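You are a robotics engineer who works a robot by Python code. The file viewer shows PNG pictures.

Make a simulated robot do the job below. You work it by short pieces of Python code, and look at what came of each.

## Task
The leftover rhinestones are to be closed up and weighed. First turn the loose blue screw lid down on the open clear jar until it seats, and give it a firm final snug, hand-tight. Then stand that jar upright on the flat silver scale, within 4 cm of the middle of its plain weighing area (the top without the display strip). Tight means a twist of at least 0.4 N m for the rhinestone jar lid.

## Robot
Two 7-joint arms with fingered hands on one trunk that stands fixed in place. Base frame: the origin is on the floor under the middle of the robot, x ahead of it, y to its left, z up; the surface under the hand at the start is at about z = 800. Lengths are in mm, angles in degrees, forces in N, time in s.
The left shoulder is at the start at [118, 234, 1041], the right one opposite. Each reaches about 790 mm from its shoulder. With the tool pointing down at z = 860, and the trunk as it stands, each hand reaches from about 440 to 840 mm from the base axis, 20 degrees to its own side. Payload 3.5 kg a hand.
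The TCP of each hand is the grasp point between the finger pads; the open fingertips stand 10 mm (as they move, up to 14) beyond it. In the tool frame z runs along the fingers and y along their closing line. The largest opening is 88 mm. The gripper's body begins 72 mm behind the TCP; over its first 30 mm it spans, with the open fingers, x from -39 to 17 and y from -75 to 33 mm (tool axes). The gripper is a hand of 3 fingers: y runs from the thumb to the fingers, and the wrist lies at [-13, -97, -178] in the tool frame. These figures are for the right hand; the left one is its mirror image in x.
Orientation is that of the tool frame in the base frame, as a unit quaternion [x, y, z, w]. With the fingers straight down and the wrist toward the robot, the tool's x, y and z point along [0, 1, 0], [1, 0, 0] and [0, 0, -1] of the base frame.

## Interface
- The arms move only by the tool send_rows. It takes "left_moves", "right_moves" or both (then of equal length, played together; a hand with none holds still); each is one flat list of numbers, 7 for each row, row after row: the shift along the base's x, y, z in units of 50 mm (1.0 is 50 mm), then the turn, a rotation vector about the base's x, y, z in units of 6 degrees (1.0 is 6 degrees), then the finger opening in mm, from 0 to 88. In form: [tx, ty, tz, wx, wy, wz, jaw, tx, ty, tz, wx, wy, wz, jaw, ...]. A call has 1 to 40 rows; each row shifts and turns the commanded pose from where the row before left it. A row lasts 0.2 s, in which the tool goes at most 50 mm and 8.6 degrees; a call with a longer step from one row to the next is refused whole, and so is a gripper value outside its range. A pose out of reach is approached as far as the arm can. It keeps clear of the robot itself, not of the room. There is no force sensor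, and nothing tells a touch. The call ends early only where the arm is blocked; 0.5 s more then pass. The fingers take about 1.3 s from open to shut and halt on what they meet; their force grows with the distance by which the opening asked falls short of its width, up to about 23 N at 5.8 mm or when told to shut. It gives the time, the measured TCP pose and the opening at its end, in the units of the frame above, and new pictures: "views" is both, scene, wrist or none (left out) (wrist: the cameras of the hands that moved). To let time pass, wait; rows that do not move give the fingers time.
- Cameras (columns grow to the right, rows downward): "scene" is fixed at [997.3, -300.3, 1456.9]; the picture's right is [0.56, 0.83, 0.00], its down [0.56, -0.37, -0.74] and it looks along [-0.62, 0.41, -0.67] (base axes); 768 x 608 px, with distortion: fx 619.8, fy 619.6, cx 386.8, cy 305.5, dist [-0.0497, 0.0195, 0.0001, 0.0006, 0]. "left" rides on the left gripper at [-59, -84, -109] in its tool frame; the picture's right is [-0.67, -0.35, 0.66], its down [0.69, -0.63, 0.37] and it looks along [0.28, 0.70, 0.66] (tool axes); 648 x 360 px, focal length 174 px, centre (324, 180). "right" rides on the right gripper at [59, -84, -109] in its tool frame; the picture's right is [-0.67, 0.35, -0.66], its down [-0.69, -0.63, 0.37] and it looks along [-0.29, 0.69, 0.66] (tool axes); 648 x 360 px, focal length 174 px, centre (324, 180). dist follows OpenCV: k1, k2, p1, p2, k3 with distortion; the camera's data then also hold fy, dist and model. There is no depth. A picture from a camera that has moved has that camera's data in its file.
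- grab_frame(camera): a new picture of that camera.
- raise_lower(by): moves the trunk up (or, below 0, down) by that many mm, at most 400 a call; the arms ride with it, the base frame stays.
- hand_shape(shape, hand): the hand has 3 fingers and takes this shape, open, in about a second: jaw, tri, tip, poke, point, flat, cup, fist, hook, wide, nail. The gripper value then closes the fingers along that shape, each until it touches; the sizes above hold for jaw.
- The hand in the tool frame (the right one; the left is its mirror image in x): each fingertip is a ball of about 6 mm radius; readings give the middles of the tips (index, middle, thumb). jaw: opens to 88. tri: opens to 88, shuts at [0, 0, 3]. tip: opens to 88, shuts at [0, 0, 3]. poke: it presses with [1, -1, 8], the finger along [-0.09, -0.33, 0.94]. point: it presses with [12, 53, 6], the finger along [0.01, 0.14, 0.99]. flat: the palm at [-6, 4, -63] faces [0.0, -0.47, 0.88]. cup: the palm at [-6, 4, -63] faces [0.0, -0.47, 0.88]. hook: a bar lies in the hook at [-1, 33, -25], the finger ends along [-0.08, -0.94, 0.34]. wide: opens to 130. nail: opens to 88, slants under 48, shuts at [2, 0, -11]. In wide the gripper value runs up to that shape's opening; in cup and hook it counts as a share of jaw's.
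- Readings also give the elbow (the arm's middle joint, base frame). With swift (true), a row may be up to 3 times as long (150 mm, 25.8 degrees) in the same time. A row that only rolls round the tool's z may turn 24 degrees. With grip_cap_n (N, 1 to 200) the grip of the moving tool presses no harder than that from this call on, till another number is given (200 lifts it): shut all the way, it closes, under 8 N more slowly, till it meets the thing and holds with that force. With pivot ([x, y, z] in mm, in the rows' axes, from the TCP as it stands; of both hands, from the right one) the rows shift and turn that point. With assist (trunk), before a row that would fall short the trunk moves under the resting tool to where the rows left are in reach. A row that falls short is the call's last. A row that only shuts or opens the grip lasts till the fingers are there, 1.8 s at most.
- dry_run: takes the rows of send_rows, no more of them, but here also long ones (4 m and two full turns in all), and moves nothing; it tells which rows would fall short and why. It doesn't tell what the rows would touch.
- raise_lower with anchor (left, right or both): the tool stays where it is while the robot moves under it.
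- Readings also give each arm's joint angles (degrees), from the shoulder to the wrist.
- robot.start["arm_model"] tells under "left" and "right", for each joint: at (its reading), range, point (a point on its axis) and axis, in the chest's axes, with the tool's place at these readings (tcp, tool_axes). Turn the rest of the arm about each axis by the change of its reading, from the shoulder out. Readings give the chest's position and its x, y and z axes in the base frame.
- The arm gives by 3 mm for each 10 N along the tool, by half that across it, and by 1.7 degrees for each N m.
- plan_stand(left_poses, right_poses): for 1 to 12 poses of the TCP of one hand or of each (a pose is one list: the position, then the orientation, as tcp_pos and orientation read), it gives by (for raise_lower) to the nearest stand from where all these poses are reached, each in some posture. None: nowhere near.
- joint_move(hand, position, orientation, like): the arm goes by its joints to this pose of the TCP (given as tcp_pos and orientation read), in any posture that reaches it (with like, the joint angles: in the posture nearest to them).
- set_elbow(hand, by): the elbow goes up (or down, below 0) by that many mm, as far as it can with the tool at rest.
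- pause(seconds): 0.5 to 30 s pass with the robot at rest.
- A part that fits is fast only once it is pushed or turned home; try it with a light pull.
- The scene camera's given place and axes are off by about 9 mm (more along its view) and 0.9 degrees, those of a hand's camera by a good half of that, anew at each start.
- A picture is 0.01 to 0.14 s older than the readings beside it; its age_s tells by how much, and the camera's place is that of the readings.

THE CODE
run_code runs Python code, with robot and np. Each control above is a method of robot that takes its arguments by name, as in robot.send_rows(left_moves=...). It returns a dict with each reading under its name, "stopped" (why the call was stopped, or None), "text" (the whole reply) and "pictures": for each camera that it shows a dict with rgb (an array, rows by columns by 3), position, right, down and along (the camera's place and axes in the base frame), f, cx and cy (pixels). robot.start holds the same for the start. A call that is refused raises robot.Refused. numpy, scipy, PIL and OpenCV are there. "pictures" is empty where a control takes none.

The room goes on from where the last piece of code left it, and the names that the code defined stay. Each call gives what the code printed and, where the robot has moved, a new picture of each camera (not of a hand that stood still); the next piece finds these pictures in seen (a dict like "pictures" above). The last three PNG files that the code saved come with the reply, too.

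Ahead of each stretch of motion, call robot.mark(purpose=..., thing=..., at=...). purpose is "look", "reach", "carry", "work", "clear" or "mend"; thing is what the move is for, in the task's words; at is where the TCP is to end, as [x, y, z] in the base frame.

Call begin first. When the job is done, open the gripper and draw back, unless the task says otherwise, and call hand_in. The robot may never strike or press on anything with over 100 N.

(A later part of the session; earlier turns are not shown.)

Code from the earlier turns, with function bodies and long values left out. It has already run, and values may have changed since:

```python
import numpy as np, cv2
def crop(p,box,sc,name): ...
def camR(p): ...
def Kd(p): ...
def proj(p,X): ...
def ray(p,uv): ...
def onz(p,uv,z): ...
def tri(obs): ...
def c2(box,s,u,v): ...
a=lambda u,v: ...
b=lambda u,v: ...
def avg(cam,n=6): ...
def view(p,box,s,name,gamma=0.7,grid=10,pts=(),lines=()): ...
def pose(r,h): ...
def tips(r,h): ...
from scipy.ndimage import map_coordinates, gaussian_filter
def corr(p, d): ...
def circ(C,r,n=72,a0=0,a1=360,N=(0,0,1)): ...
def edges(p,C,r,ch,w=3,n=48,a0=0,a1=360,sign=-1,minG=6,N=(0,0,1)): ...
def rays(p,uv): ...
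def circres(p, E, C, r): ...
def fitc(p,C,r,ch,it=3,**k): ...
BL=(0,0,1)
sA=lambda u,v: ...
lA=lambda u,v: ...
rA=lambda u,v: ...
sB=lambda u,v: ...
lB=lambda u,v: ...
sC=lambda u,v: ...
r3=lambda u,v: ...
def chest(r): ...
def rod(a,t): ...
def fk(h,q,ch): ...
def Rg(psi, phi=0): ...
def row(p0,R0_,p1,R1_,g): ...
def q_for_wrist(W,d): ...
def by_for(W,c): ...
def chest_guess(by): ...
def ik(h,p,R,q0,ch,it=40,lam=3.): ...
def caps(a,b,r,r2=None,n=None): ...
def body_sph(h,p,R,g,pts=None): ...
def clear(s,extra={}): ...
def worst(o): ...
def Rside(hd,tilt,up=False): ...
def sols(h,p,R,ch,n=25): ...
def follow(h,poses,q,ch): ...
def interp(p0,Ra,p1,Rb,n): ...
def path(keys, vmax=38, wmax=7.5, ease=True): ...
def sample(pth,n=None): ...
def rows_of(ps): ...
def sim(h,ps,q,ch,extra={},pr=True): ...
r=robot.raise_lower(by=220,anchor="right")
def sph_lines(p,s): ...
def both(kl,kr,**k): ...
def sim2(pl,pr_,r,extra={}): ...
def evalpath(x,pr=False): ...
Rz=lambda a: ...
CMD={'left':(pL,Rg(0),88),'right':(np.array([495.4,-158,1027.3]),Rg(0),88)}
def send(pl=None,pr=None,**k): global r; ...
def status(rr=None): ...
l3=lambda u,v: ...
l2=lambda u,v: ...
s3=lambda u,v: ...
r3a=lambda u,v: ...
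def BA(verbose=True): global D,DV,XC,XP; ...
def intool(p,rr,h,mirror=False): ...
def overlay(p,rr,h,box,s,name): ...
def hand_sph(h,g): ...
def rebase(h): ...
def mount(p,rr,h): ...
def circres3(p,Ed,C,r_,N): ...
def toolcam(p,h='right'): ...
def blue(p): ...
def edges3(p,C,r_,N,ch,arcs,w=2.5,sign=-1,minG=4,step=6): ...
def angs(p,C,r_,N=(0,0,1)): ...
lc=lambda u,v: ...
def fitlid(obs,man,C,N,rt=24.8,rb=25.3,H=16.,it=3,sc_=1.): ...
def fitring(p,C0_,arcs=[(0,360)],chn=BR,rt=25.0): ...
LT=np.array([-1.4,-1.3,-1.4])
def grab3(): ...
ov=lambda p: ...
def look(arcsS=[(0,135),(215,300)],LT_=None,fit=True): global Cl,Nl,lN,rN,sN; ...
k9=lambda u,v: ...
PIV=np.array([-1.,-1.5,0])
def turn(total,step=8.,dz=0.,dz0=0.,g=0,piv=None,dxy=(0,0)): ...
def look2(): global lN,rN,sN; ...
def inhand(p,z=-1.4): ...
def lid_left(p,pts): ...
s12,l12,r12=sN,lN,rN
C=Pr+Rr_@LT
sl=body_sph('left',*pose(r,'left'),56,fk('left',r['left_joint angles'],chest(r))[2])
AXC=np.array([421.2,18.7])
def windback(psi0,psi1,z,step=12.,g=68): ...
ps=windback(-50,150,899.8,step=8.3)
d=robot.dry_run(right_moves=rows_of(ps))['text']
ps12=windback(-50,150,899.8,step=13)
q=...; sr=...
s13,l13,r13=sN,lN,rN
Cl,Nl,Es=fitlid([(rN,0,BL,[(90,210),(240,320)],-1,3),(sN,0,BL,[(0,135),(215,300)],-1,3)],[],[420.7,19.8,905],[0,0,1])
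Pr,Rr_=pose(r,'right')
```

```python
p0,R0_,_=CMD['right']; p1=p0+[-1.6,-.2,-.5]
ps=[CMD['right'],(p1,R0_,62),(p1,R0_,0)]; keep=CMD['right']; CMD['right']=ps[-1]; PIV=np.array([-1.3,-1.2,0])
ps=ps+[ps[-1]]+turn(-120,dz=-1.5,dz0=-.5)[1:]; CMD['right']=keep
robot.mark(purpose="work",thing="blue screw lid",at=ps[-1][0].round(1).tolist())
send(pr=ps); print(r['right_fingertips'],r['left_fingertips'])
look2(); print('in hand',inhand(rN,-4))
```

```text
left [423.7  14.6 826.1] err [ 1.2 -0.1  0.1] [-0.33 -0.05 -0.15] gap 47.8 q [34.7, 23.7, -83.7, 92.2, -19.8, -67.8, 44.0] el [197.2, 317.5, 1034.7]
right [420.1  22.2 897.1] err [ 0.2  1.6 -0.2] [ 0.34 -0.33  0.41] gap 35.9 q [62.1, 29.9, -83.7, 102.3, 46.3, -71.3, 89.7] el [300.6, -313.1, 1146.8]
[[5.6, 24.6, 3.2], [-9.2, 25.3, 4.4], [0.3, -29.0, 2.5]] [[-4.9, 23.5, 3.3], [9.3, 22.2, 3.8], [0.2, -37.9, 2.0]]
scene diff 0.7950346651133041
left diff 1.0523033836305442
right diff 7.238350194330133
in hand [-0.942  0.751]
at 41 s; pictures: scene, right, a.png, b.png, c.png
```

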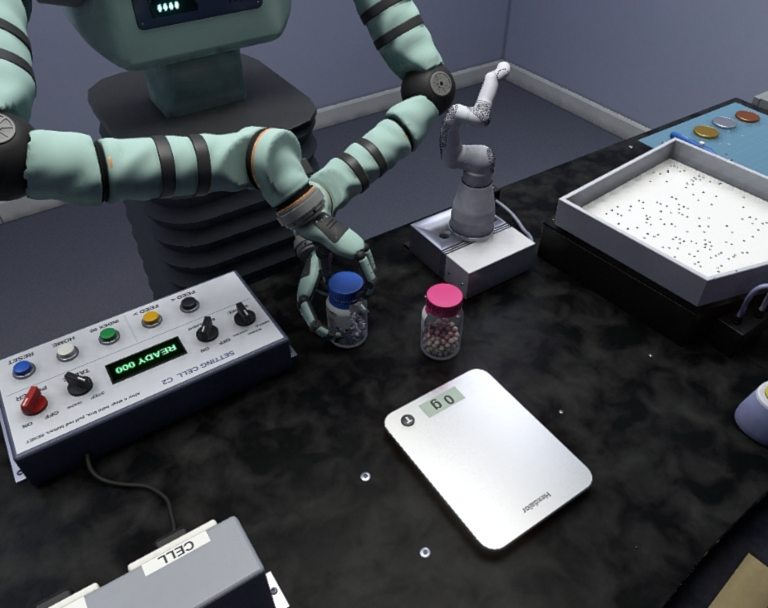

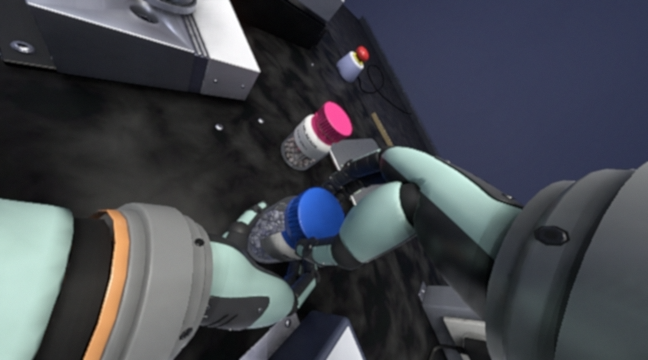

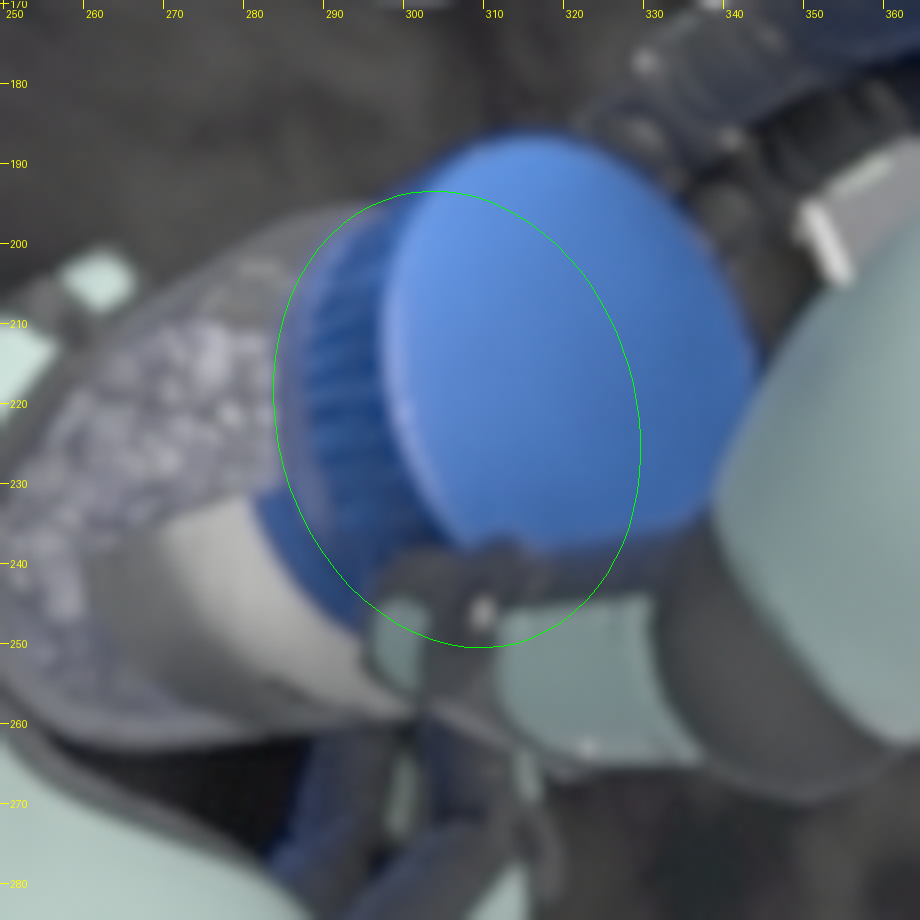

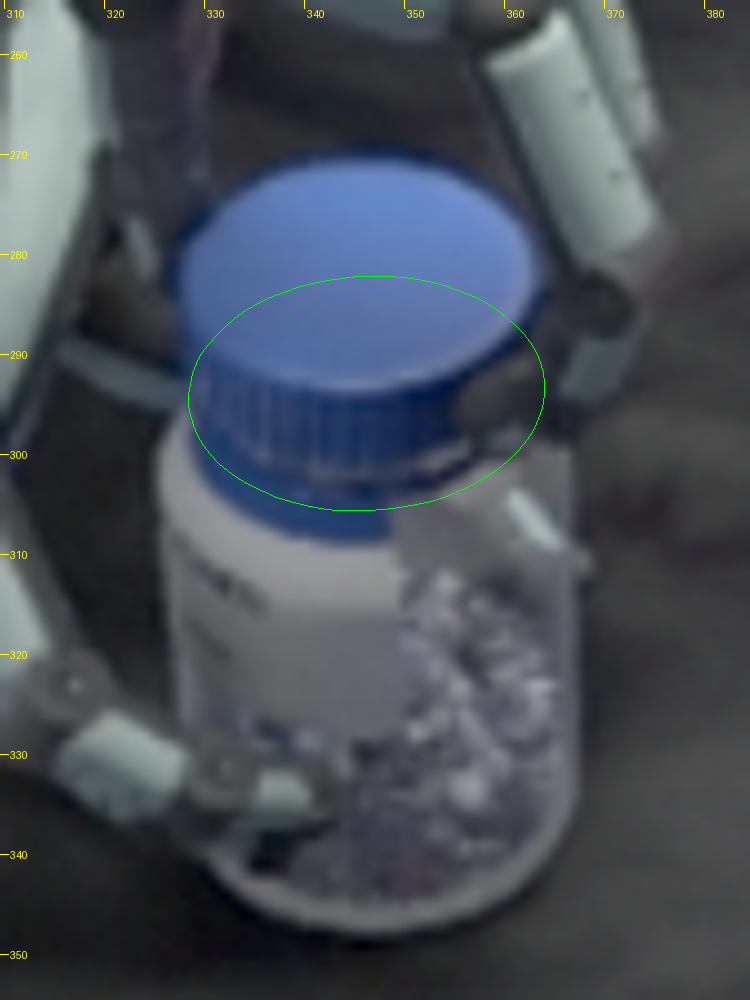

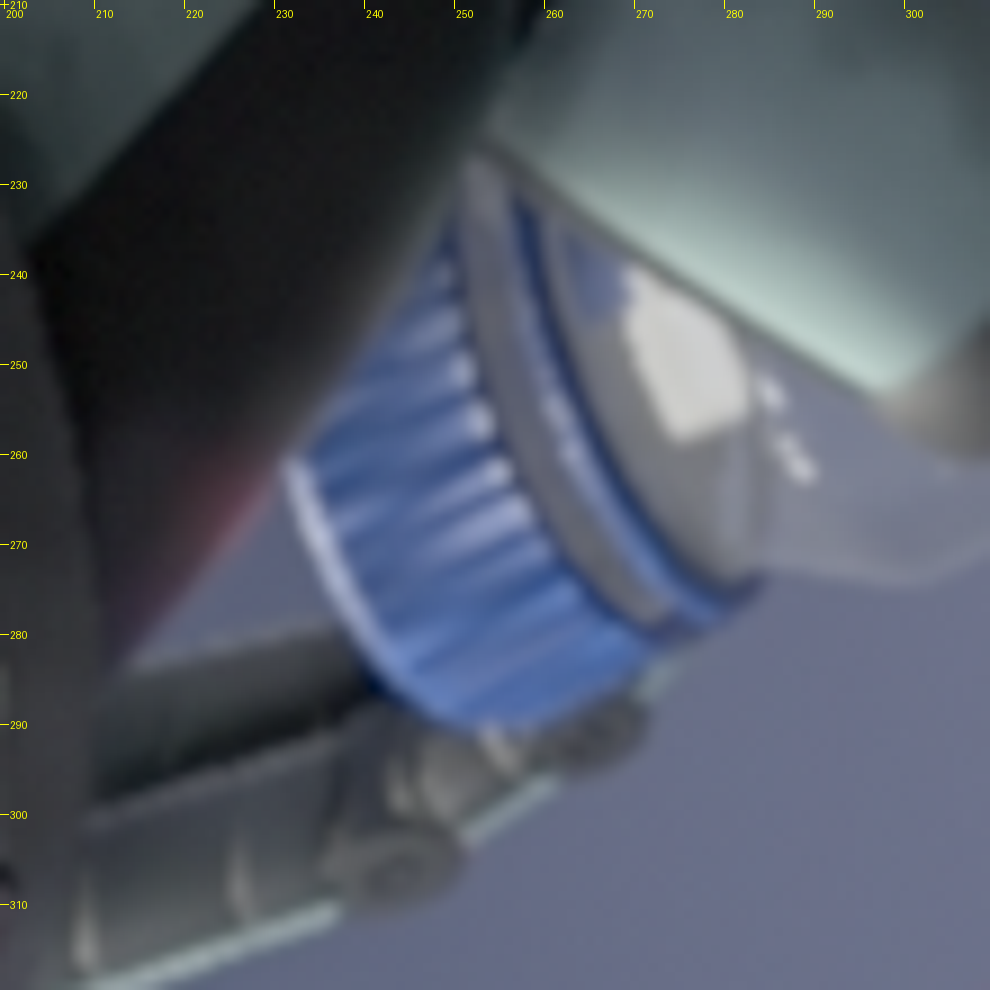

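```python
s14,l14,r14=sN,lN,rN
def gapprof(p):
    im=np.asarray(p['rgb'],float); out=[]
    for a_,b_ in (((246,258),(266,250)),((251,268),(271,258))):
        t=np.linspace(0,1,220); a_,b_=np.array(a_),np.array(b_); P=a_+np.outer(t,b_-a_); s=t*np.linalg.norm(b_-a_)
        ch_=[map_coordinates(im[...,k],[P[:,1],P[:,0]],order=3) for k in range(3)]
        rel=(ch_[2]-ch_[0])/(ch_[2]+ch_[0]); g=np.gradient(rel,s)
        i=g[:130].argmin(); j=120+ch_[0][120:].argmin(); out.append((s[i].round(2),s[j].round(2),(s[j]-s[i]).round(2)))
    return np.array(out).tolist()
print(gapprof(l12),gapprof(l13),gapprof(l14),sep='\n')
ps=turn(-68,dz=-.3)
robot.mark(purpose="work",thing="blue screw lid",at=ps[-1][0].round(1).tolist())
send(pr=ps); print(r['right_fingertips'],r['left_fingertips'])
look2(); print('in hand',inhand(rN,-4),gapprof(lN))
```

```text
[[7.28, 18.39, 11.11], [7.45, 17.97, 10.52]]
[[6.79, 18.1, 11.31], [6.74, 17.56, 10.82]]
[[5.7, 18.0, 12.29], [8.78, 17.46, 8.68]]
left [424.1  15.  826.2] err [1.6 0.3 0.2] [-0.43 -0.07 -0.21] gap 47.8 q [34.7, 23.7, -83.7, 92.0, -19.9, -67.6, 44.2] el [197.2, 317.5, 1034.7]
right [421.4  21.3 897.8] err [0.2 2.1 0.8] [-0.05  0.1   0.36] gap 36.0 q [49.7, 5.3, -65.2, 84.7, 64.9, -141.1, 163.0] el [257.1, -208.1, 1072.1]
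[[4.5, 26.6, 3.0], [-10.4, 23.7, 4.0], [-0.1, -28.6, 2.2]] [[-4.9, 23.5, 3.3], [9.8, 22.7, 3.1], [1.0, -38.1, 2.1]]
scene diff 0.7983334189967105
left diff 1.0298382487425697
right diff 0.8333333333333334
in hand [-0.65   0.687] [[5.9, 17.31, 11.41], [7.86, 16.54, 8.68]]
at 43 s; pictures: scene, right, a.png, b.png, c.png
```

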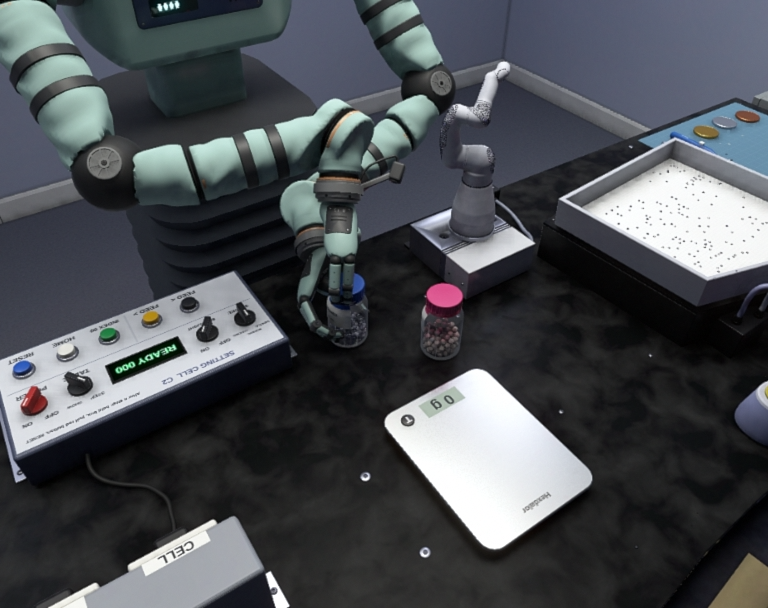

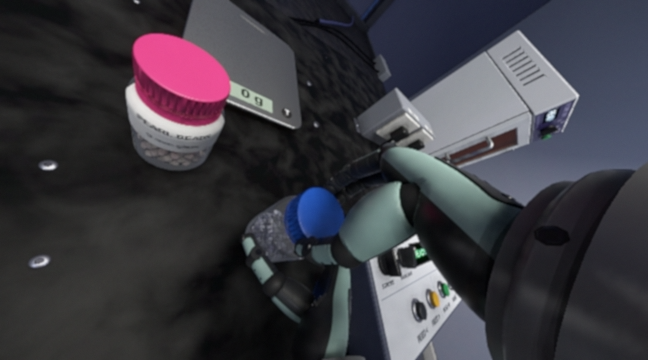

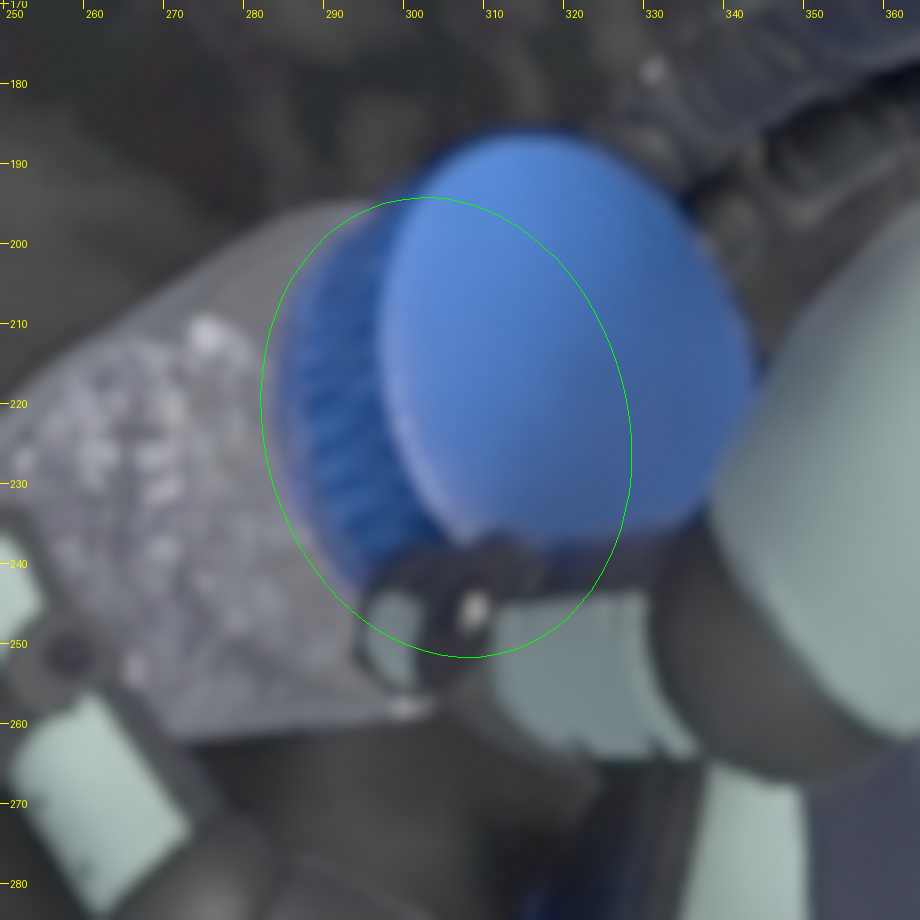

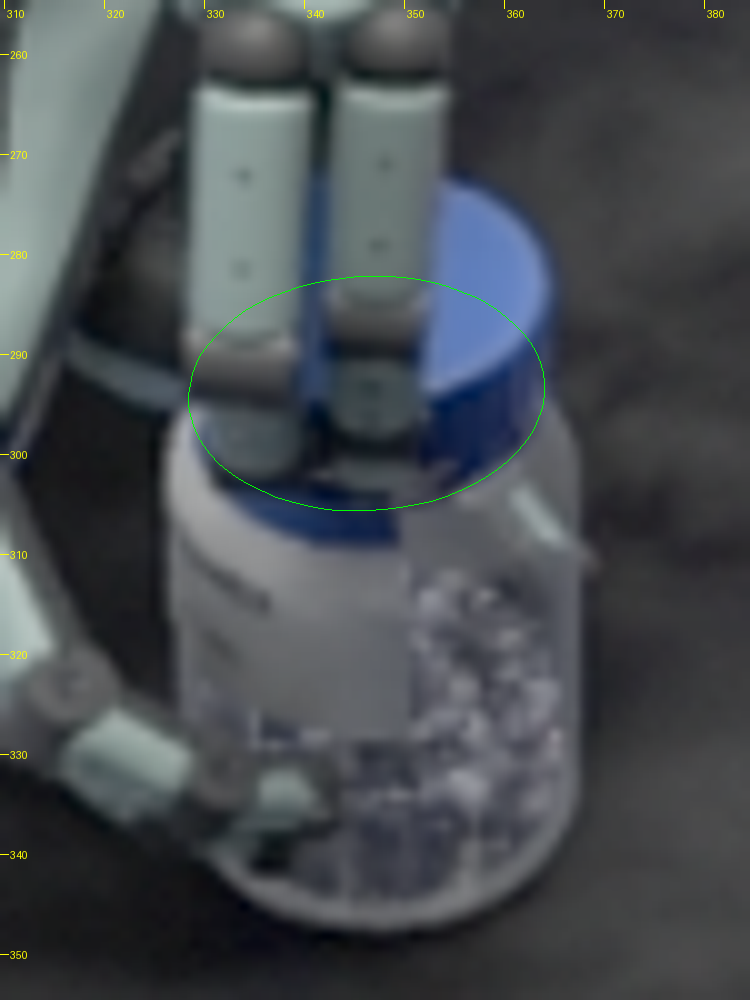

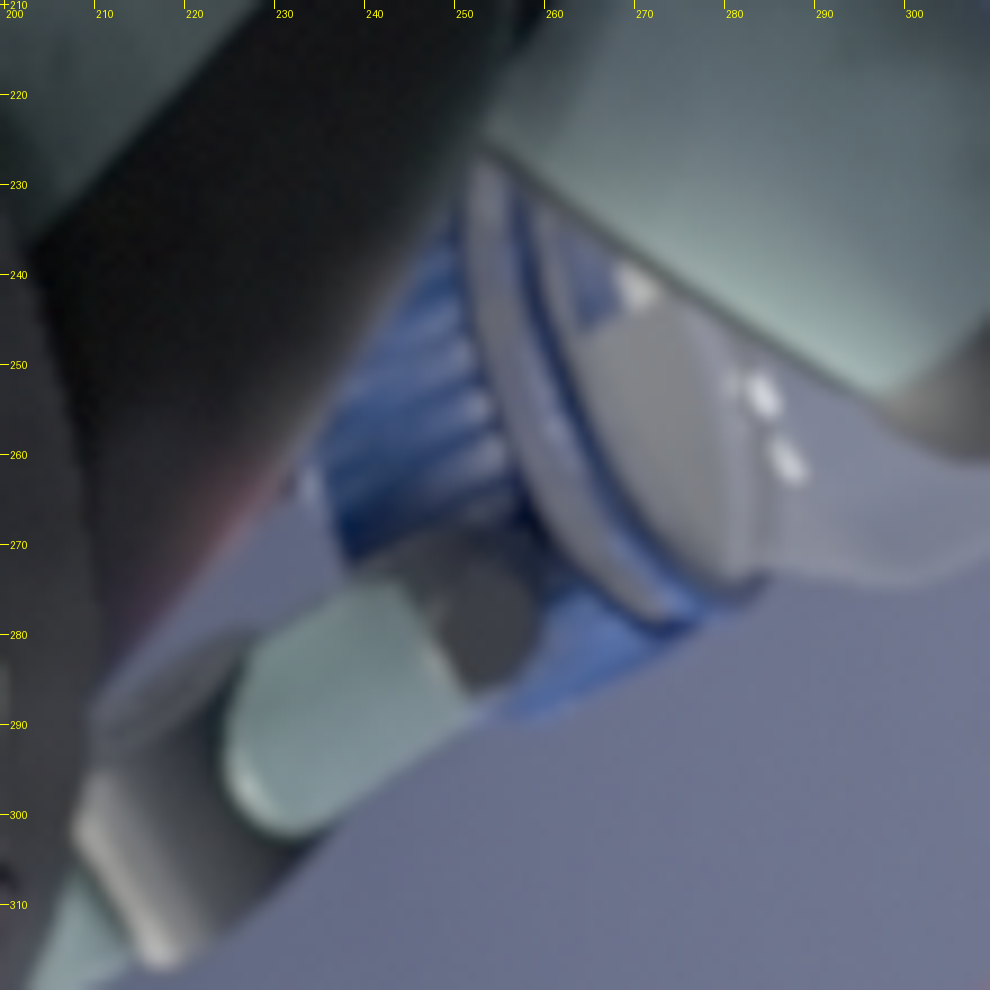

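```python
s15,l15,r15=sN,lN,rN
AXC=np.array([419.4,18.8])
ps=windback(-38,140,897.8,step=13)
robot.mark(purpose="reach",thing="blue screw lid (new grip for the next stroke)",at=ps[-1][0].round(1).tolist())
send(pr=ps); print(r['right_fingertips'],r['left_fingertips'])
look2(); s16,l16,r16=sN,lN,rN
Cl,Nl,Es=fitlid([(rN,0,BL,[(80,200),(230,310)],-1,3),(sN,0,BL,[(0,135),(215,280)],-1,3)],[],[419.5,20.5,903],[0,0,1])
Pr,Rr_=pose(r,'right'); print('tool',Rr_.T@(Cl-Pr),inhand(rN,z=(Rr_.T@(Cl-Pr))[2]))
view(rN,(300,270,440,360),8,'b.png',gamma=.6)
```

```text
left [424.1  14.6 826.4] err [ 1.6 -0.1  0.4] [-0.17 -0.02 -0.19] gap 46.3 q [34.6, 23.6, -83.7, 92.0, -19.8, -67.9, 44.0] el [197.2, 317.3, 1034.3]
right [417.6  20.6 898.2] err [-0.   2.   0.4] [0.   0.   0.21] gap 70.3 q [71.4, 17.5, -82.0, 57.9, 142.0, -85.3, -72.8] el [322.7, -237.4, 1177.8]
[[5.2, 40.8, 4.1], [-10.1, 39.8, 3.0], [-0.2, -40.7, 3.0]] [[-4.9, 23.5, 3.3], [9.8, 22.7, 3.1], [-0.6, -38.2, 2.7]]
scene diff 0.7972769040113304
left diff 0.7999442729766804
right diff 3.711529778235025
C [419.42  21.17 902.97] tilt deg [-0.99  0.61] sd [1.36 1.8  1.81] [0.9  0.92] cam [-0.4 -1.2 -0.3  0.4  1.2  0.3] cost 3.99 [33, 32]
tool [-1.604 -1.031 -4.773] [-0.584  0.091]
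at 48 s; pictures: scene, right, a.png, c.png, b.png
```

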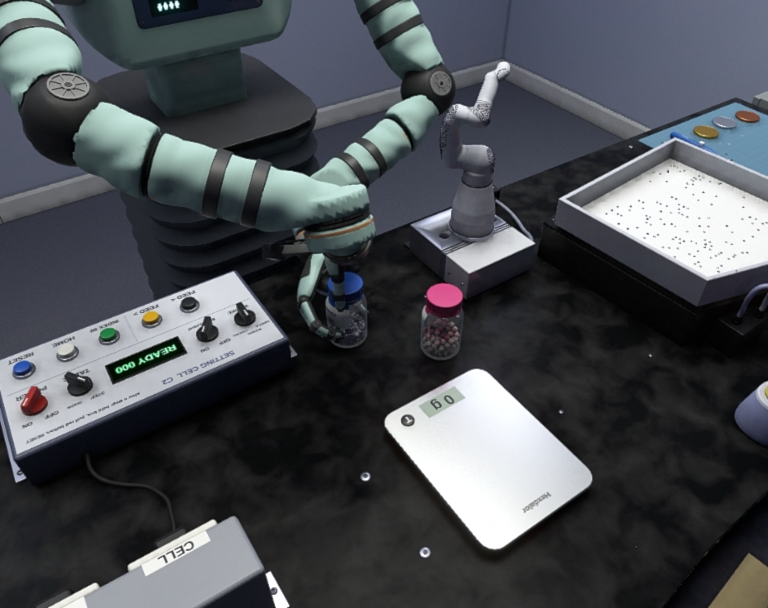

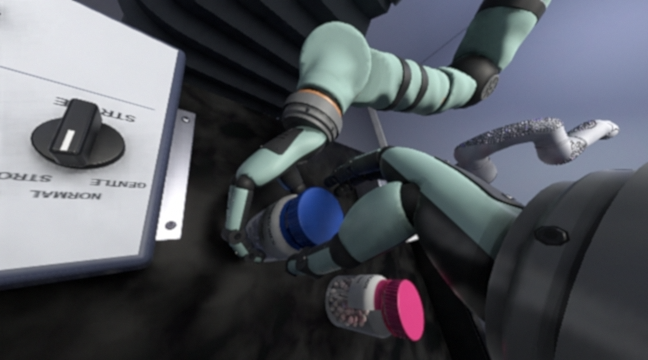

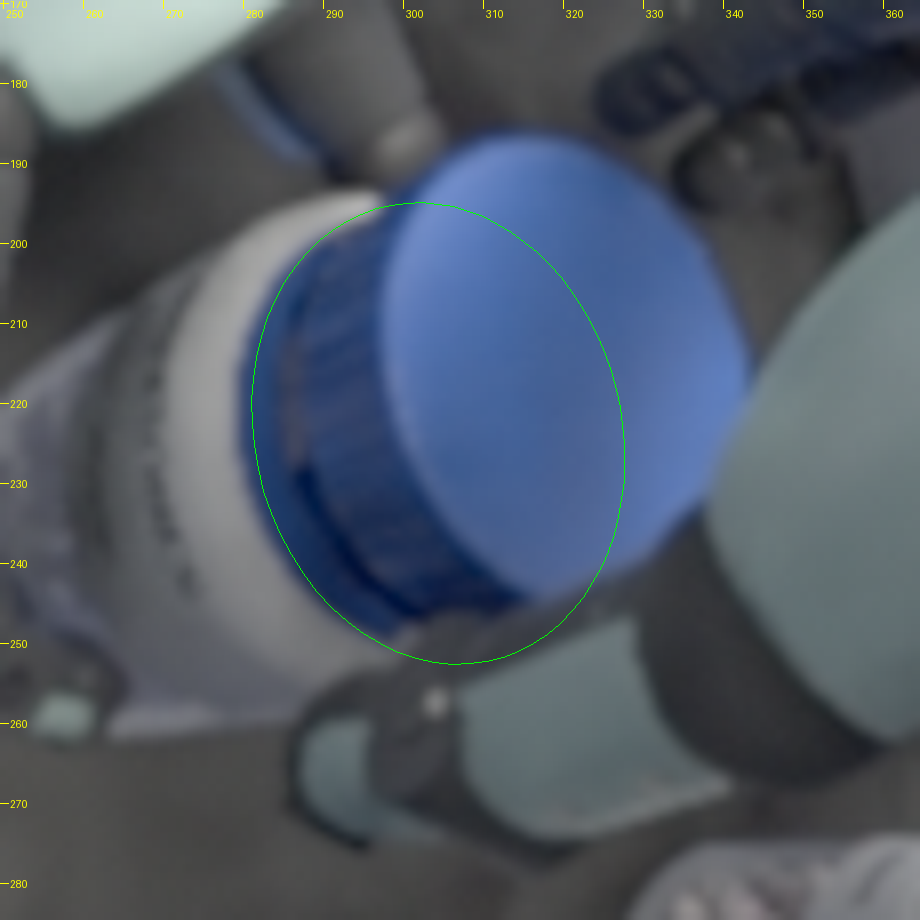

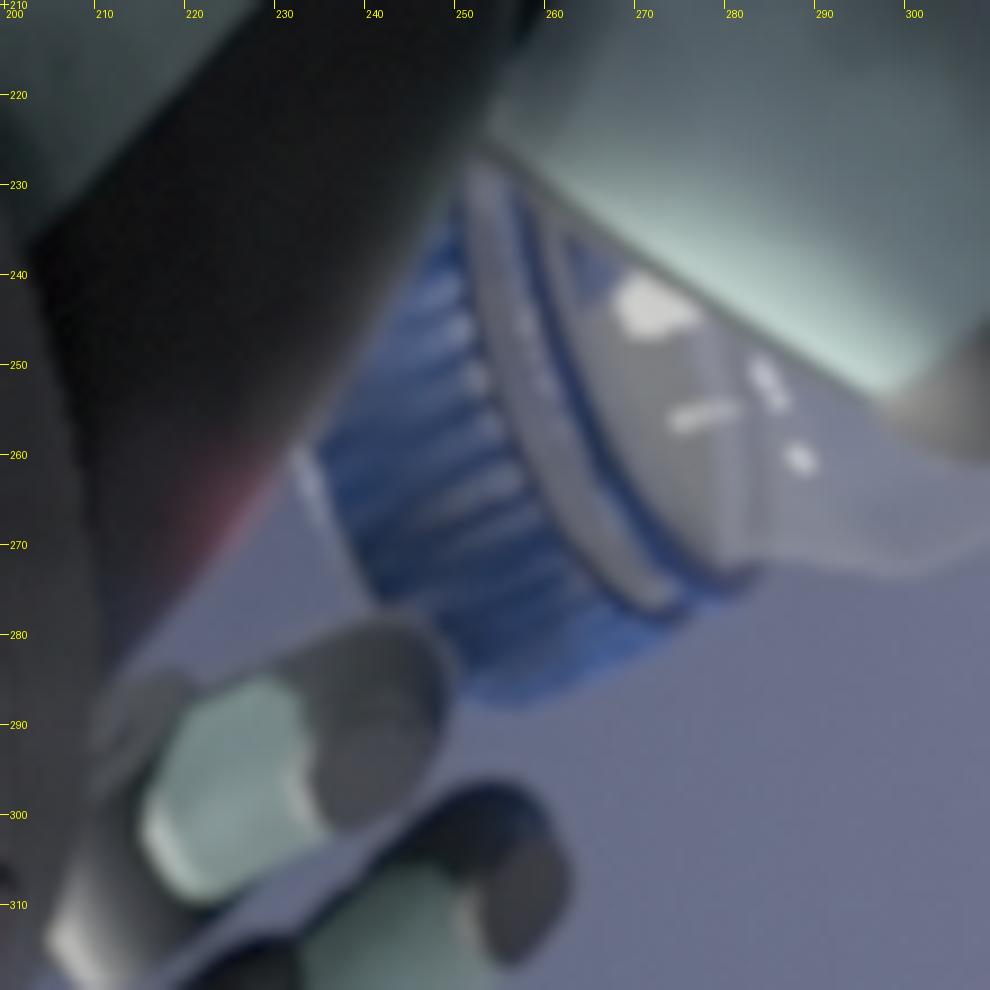

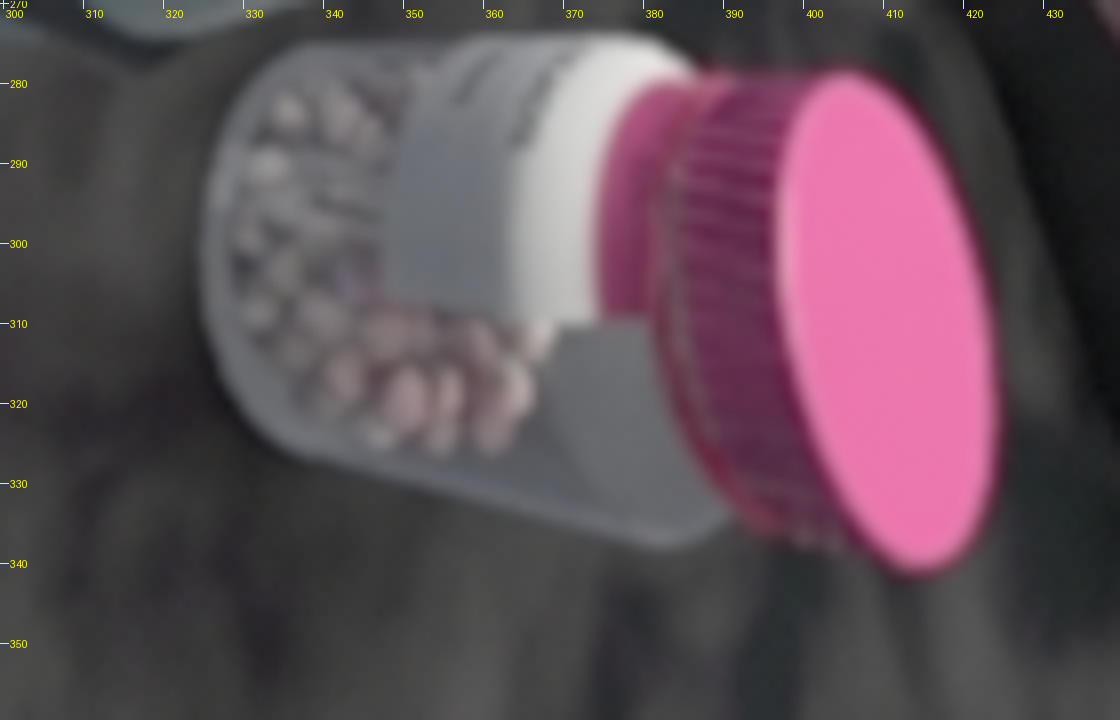

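```python
p0,R0_,_=CMD['right']; p1=p0+[-.7,-.1,0]
ps=[CMD['right'],(p1,R0_,62),(p1,R0_,0)]; keep=CMD['right']; CMD['right']=ps[-1]
ps=ps+[ps[-1]]+turn(-85,dz=-.9,dz0=-.3)[1:]; CMD['right']=keep
robot.mark(purpose="work",thing="blue screw lid",at=ps[-1][0].round(1).tolist())
send(pr=ps); print(r['right_fingertips'],r['left_fingertips'])
look2(); s17,l17,r17=sN,lN,rN; print('in hand',inhand(rN,-4))
```

```text
left [427.2  17.2 826.3] err [4.7 2.5 0.3] [-0.23  0.03 -1.02] gap 36.1 q [35.2, 24.4, -84.1, 91.9, -20.3, -66.2, 44.3] el [201.2, 321.1, 1036.6]
right [416.7  21.1 897. ] err [-1.6  0.7  0.4] [-0.48  0.75  1.06] gap 34.7 q [72.9, 33.6, -95.1, 98.3, 54.9, -41.5, 57.4] el [318.4, -317.3, 1206.6]
[[6.0, 19.9, 3.3], [-10.2, 17.9, 3.2], [1.2, -34.8, 2.0]] [[-5.9, 19.8, 2.4], [9.9, 15.2, 1.6], [0.0, -28.9, 1.8]]
scene diff 0.7982798793859649
left diff 1.575480109739369
right diff 1.1874785665294925
in hand [-0.304 -4.889]
at 53 s; pictures: scene, right, left, a.png, b.png, c.png
```

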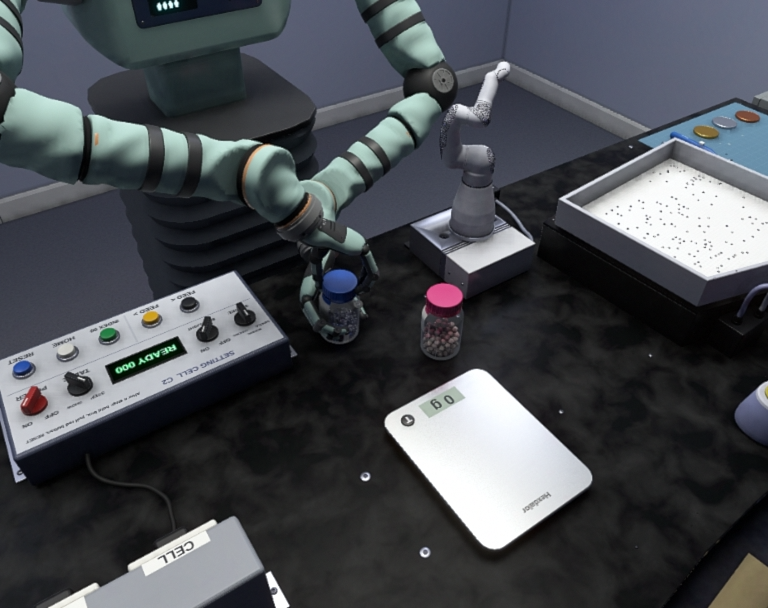

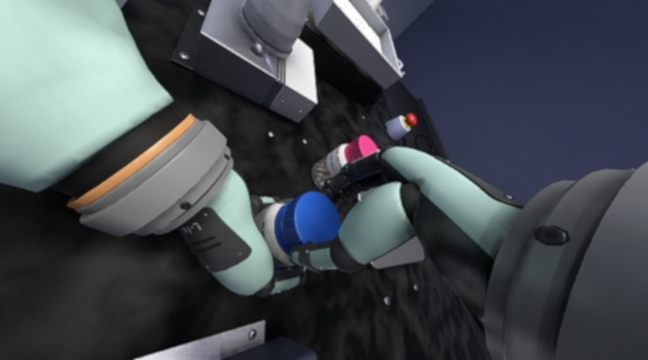

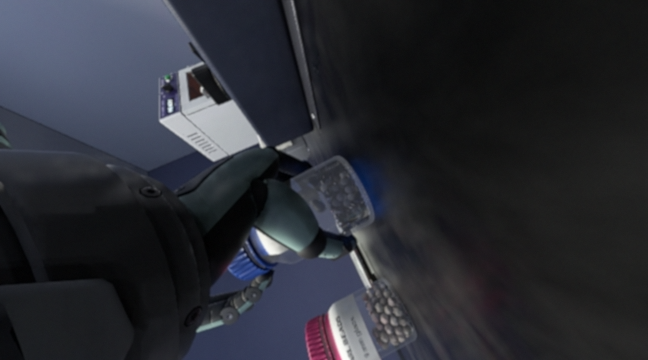

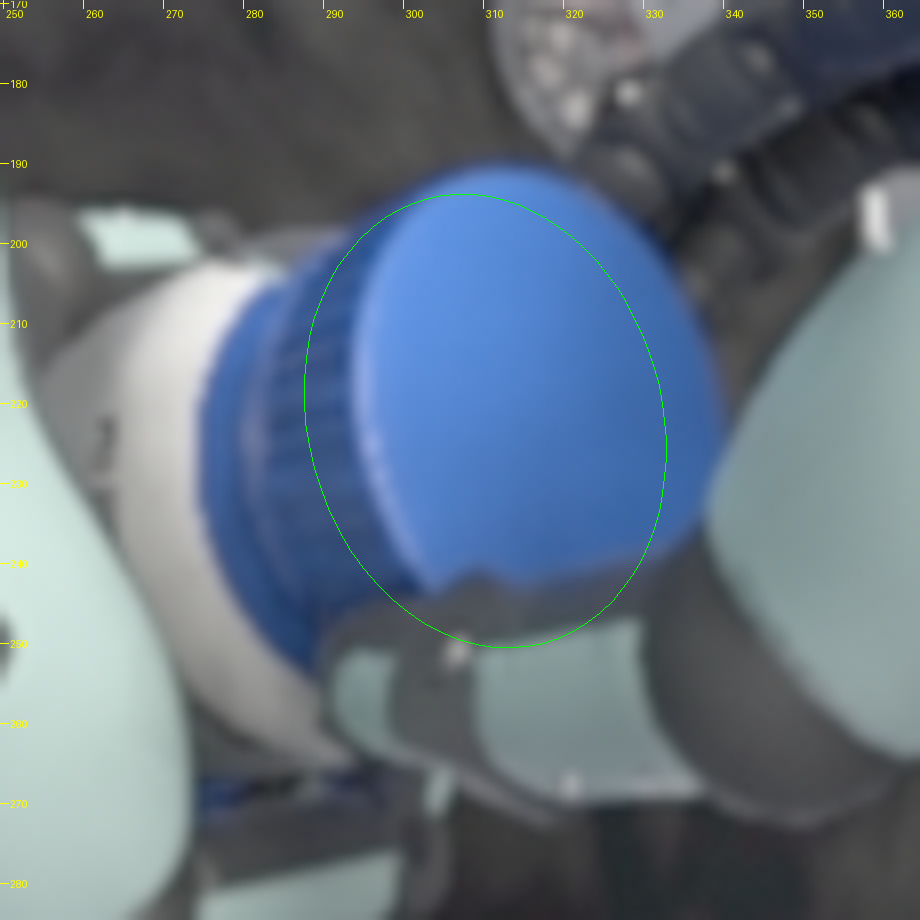

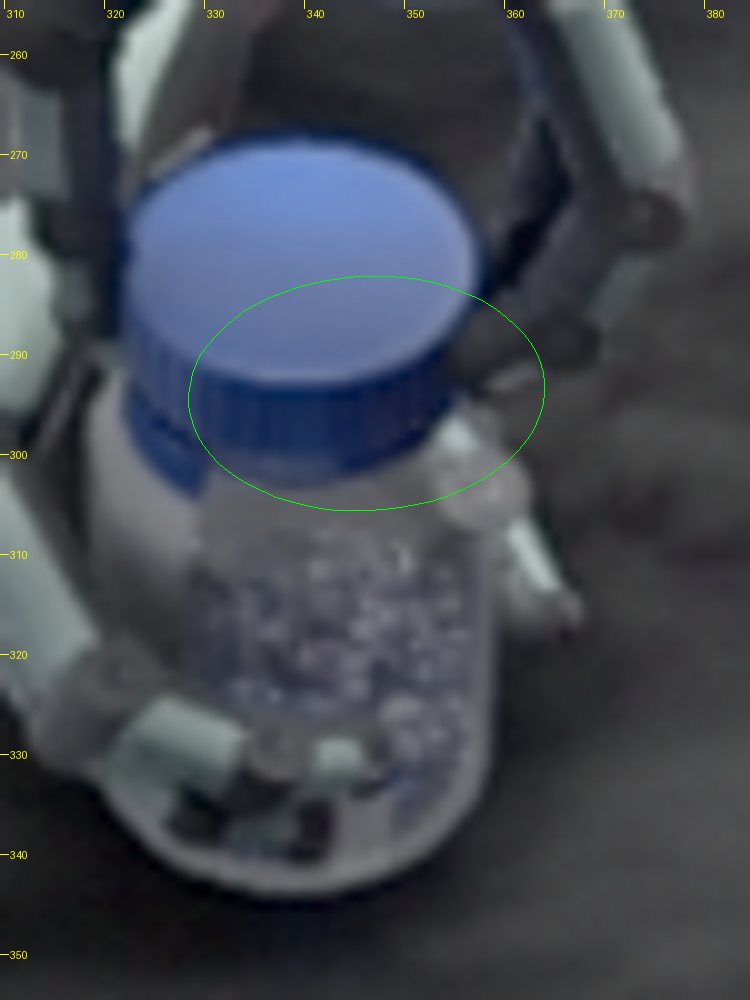

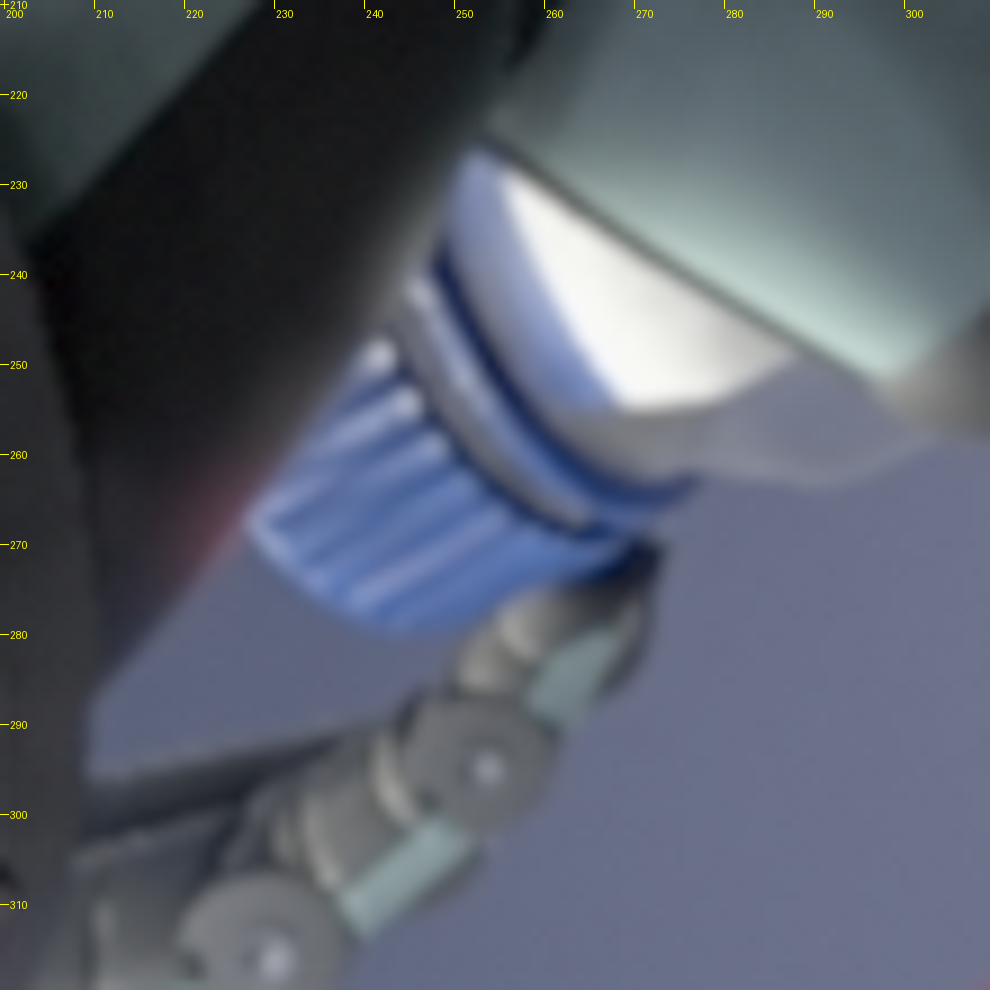

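```python
r_s=r
C=onz(s17,(339.5,280.5),902.5); print(C)
Cl,Nl,Es=fitlid([(r17,0,BL,[(-5,110),(145,225)],-1,3),(s17,0,BL,[(-110,20),(75,200)],-1,3)],[],C,[0,0,1])
Pr,Rr_=pose(r,'right'); print('lid in right tool',Rr_.T@(Cl-Pr))
Pl,Rl_=pose(r,'left'); ax=Cl-Nl*(Cl[2]-826)/Nl[2]; print('axis at 826',ax,'in left tool',Rl_.T@(ax-Pl))
ov=lambda p:[proj(p,circ(Cl,24.8,N=Nl)),proj(p,circ(Cl-Nl*102.5,26,N=Nl)),proj(p,circ(Cl-Nl*98,29,N=Nl)),proj(p,circ(Cl-Nl*37,29,N=Nl))]
view(s17,(295,245,385,355),10,'a.png',lines=ov(s17),gamma=.55)
view(l17,(210,130,400,300),7,'b.png',lines=ov(l17),gamma=.55)
view(r17,(180,160,360,310),7,'c.png',lines=ov(r17),gamma=.6)
print(r['text'])
```

```text
[411.275  16.143 902.5  ]
C [413.42  15.7  902.88] tilt deg [3.72 1.97] sd [1.3  0.92 1.32] [0.62 0.77] cam [-0.9 -0.2  0.4  0.9  0.2 -0.4] cost 5.56 [32, 41]
lid in right tool [-0.258 -6.399 -5.792]
axis at 826 [408.407  13.047 826.   ] in left tool [ -9.556  -2.185 -16.566]
time: 53.1
left_tcp_pos: [427.2, 17.2, 826.3]
left_orientation: [0.85, 0.143, 0.5, -0.082]
left_finger_gap: 36.1
left_shape: jaw
left_fingertips: [[-5.9, 19.8, 2.4], [9.9, 15.2, 1.6], [0.0, -28.9, 1.8]]
left_joint angles: [35.2, 24.4, -84.1, 91.9, -20.3, -66.2, 44.3]
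left_elbow: [201.2, 321.1, 1036.6]
right_tcp_pos: [416.7, 21.1, 897.0]
right_orientation: [0.292, 0.957, -0.006, -0.005]
right_finger_gap: 34.7
right_shape: jaw
right_fingertips: [[6.0, 19.9, 3.3], [-10.2, 17.9, 3.2], [1.2, -34.8, 2.0]]
right_joint angles: [72.9, 33.6, -95.1, 98.3, 54.9, -41.5, 57.4]
right_elbow: [318.4, -317.3, 1206.6]
right joints allow a turn about the tool's z of: [110.0, -10.0]
trunk travel left (down, up): [-345.0, 110.0]
chest position: [-17.5, 0.3, 1271.4]
chest axes: [[0.9994, 0.0, -0.0345], [0.0, 1.0, -0.0005], [0.0345, 0.0005, 0.9994]]
at 53 s; pictures: a.png, b.png, c.png
```

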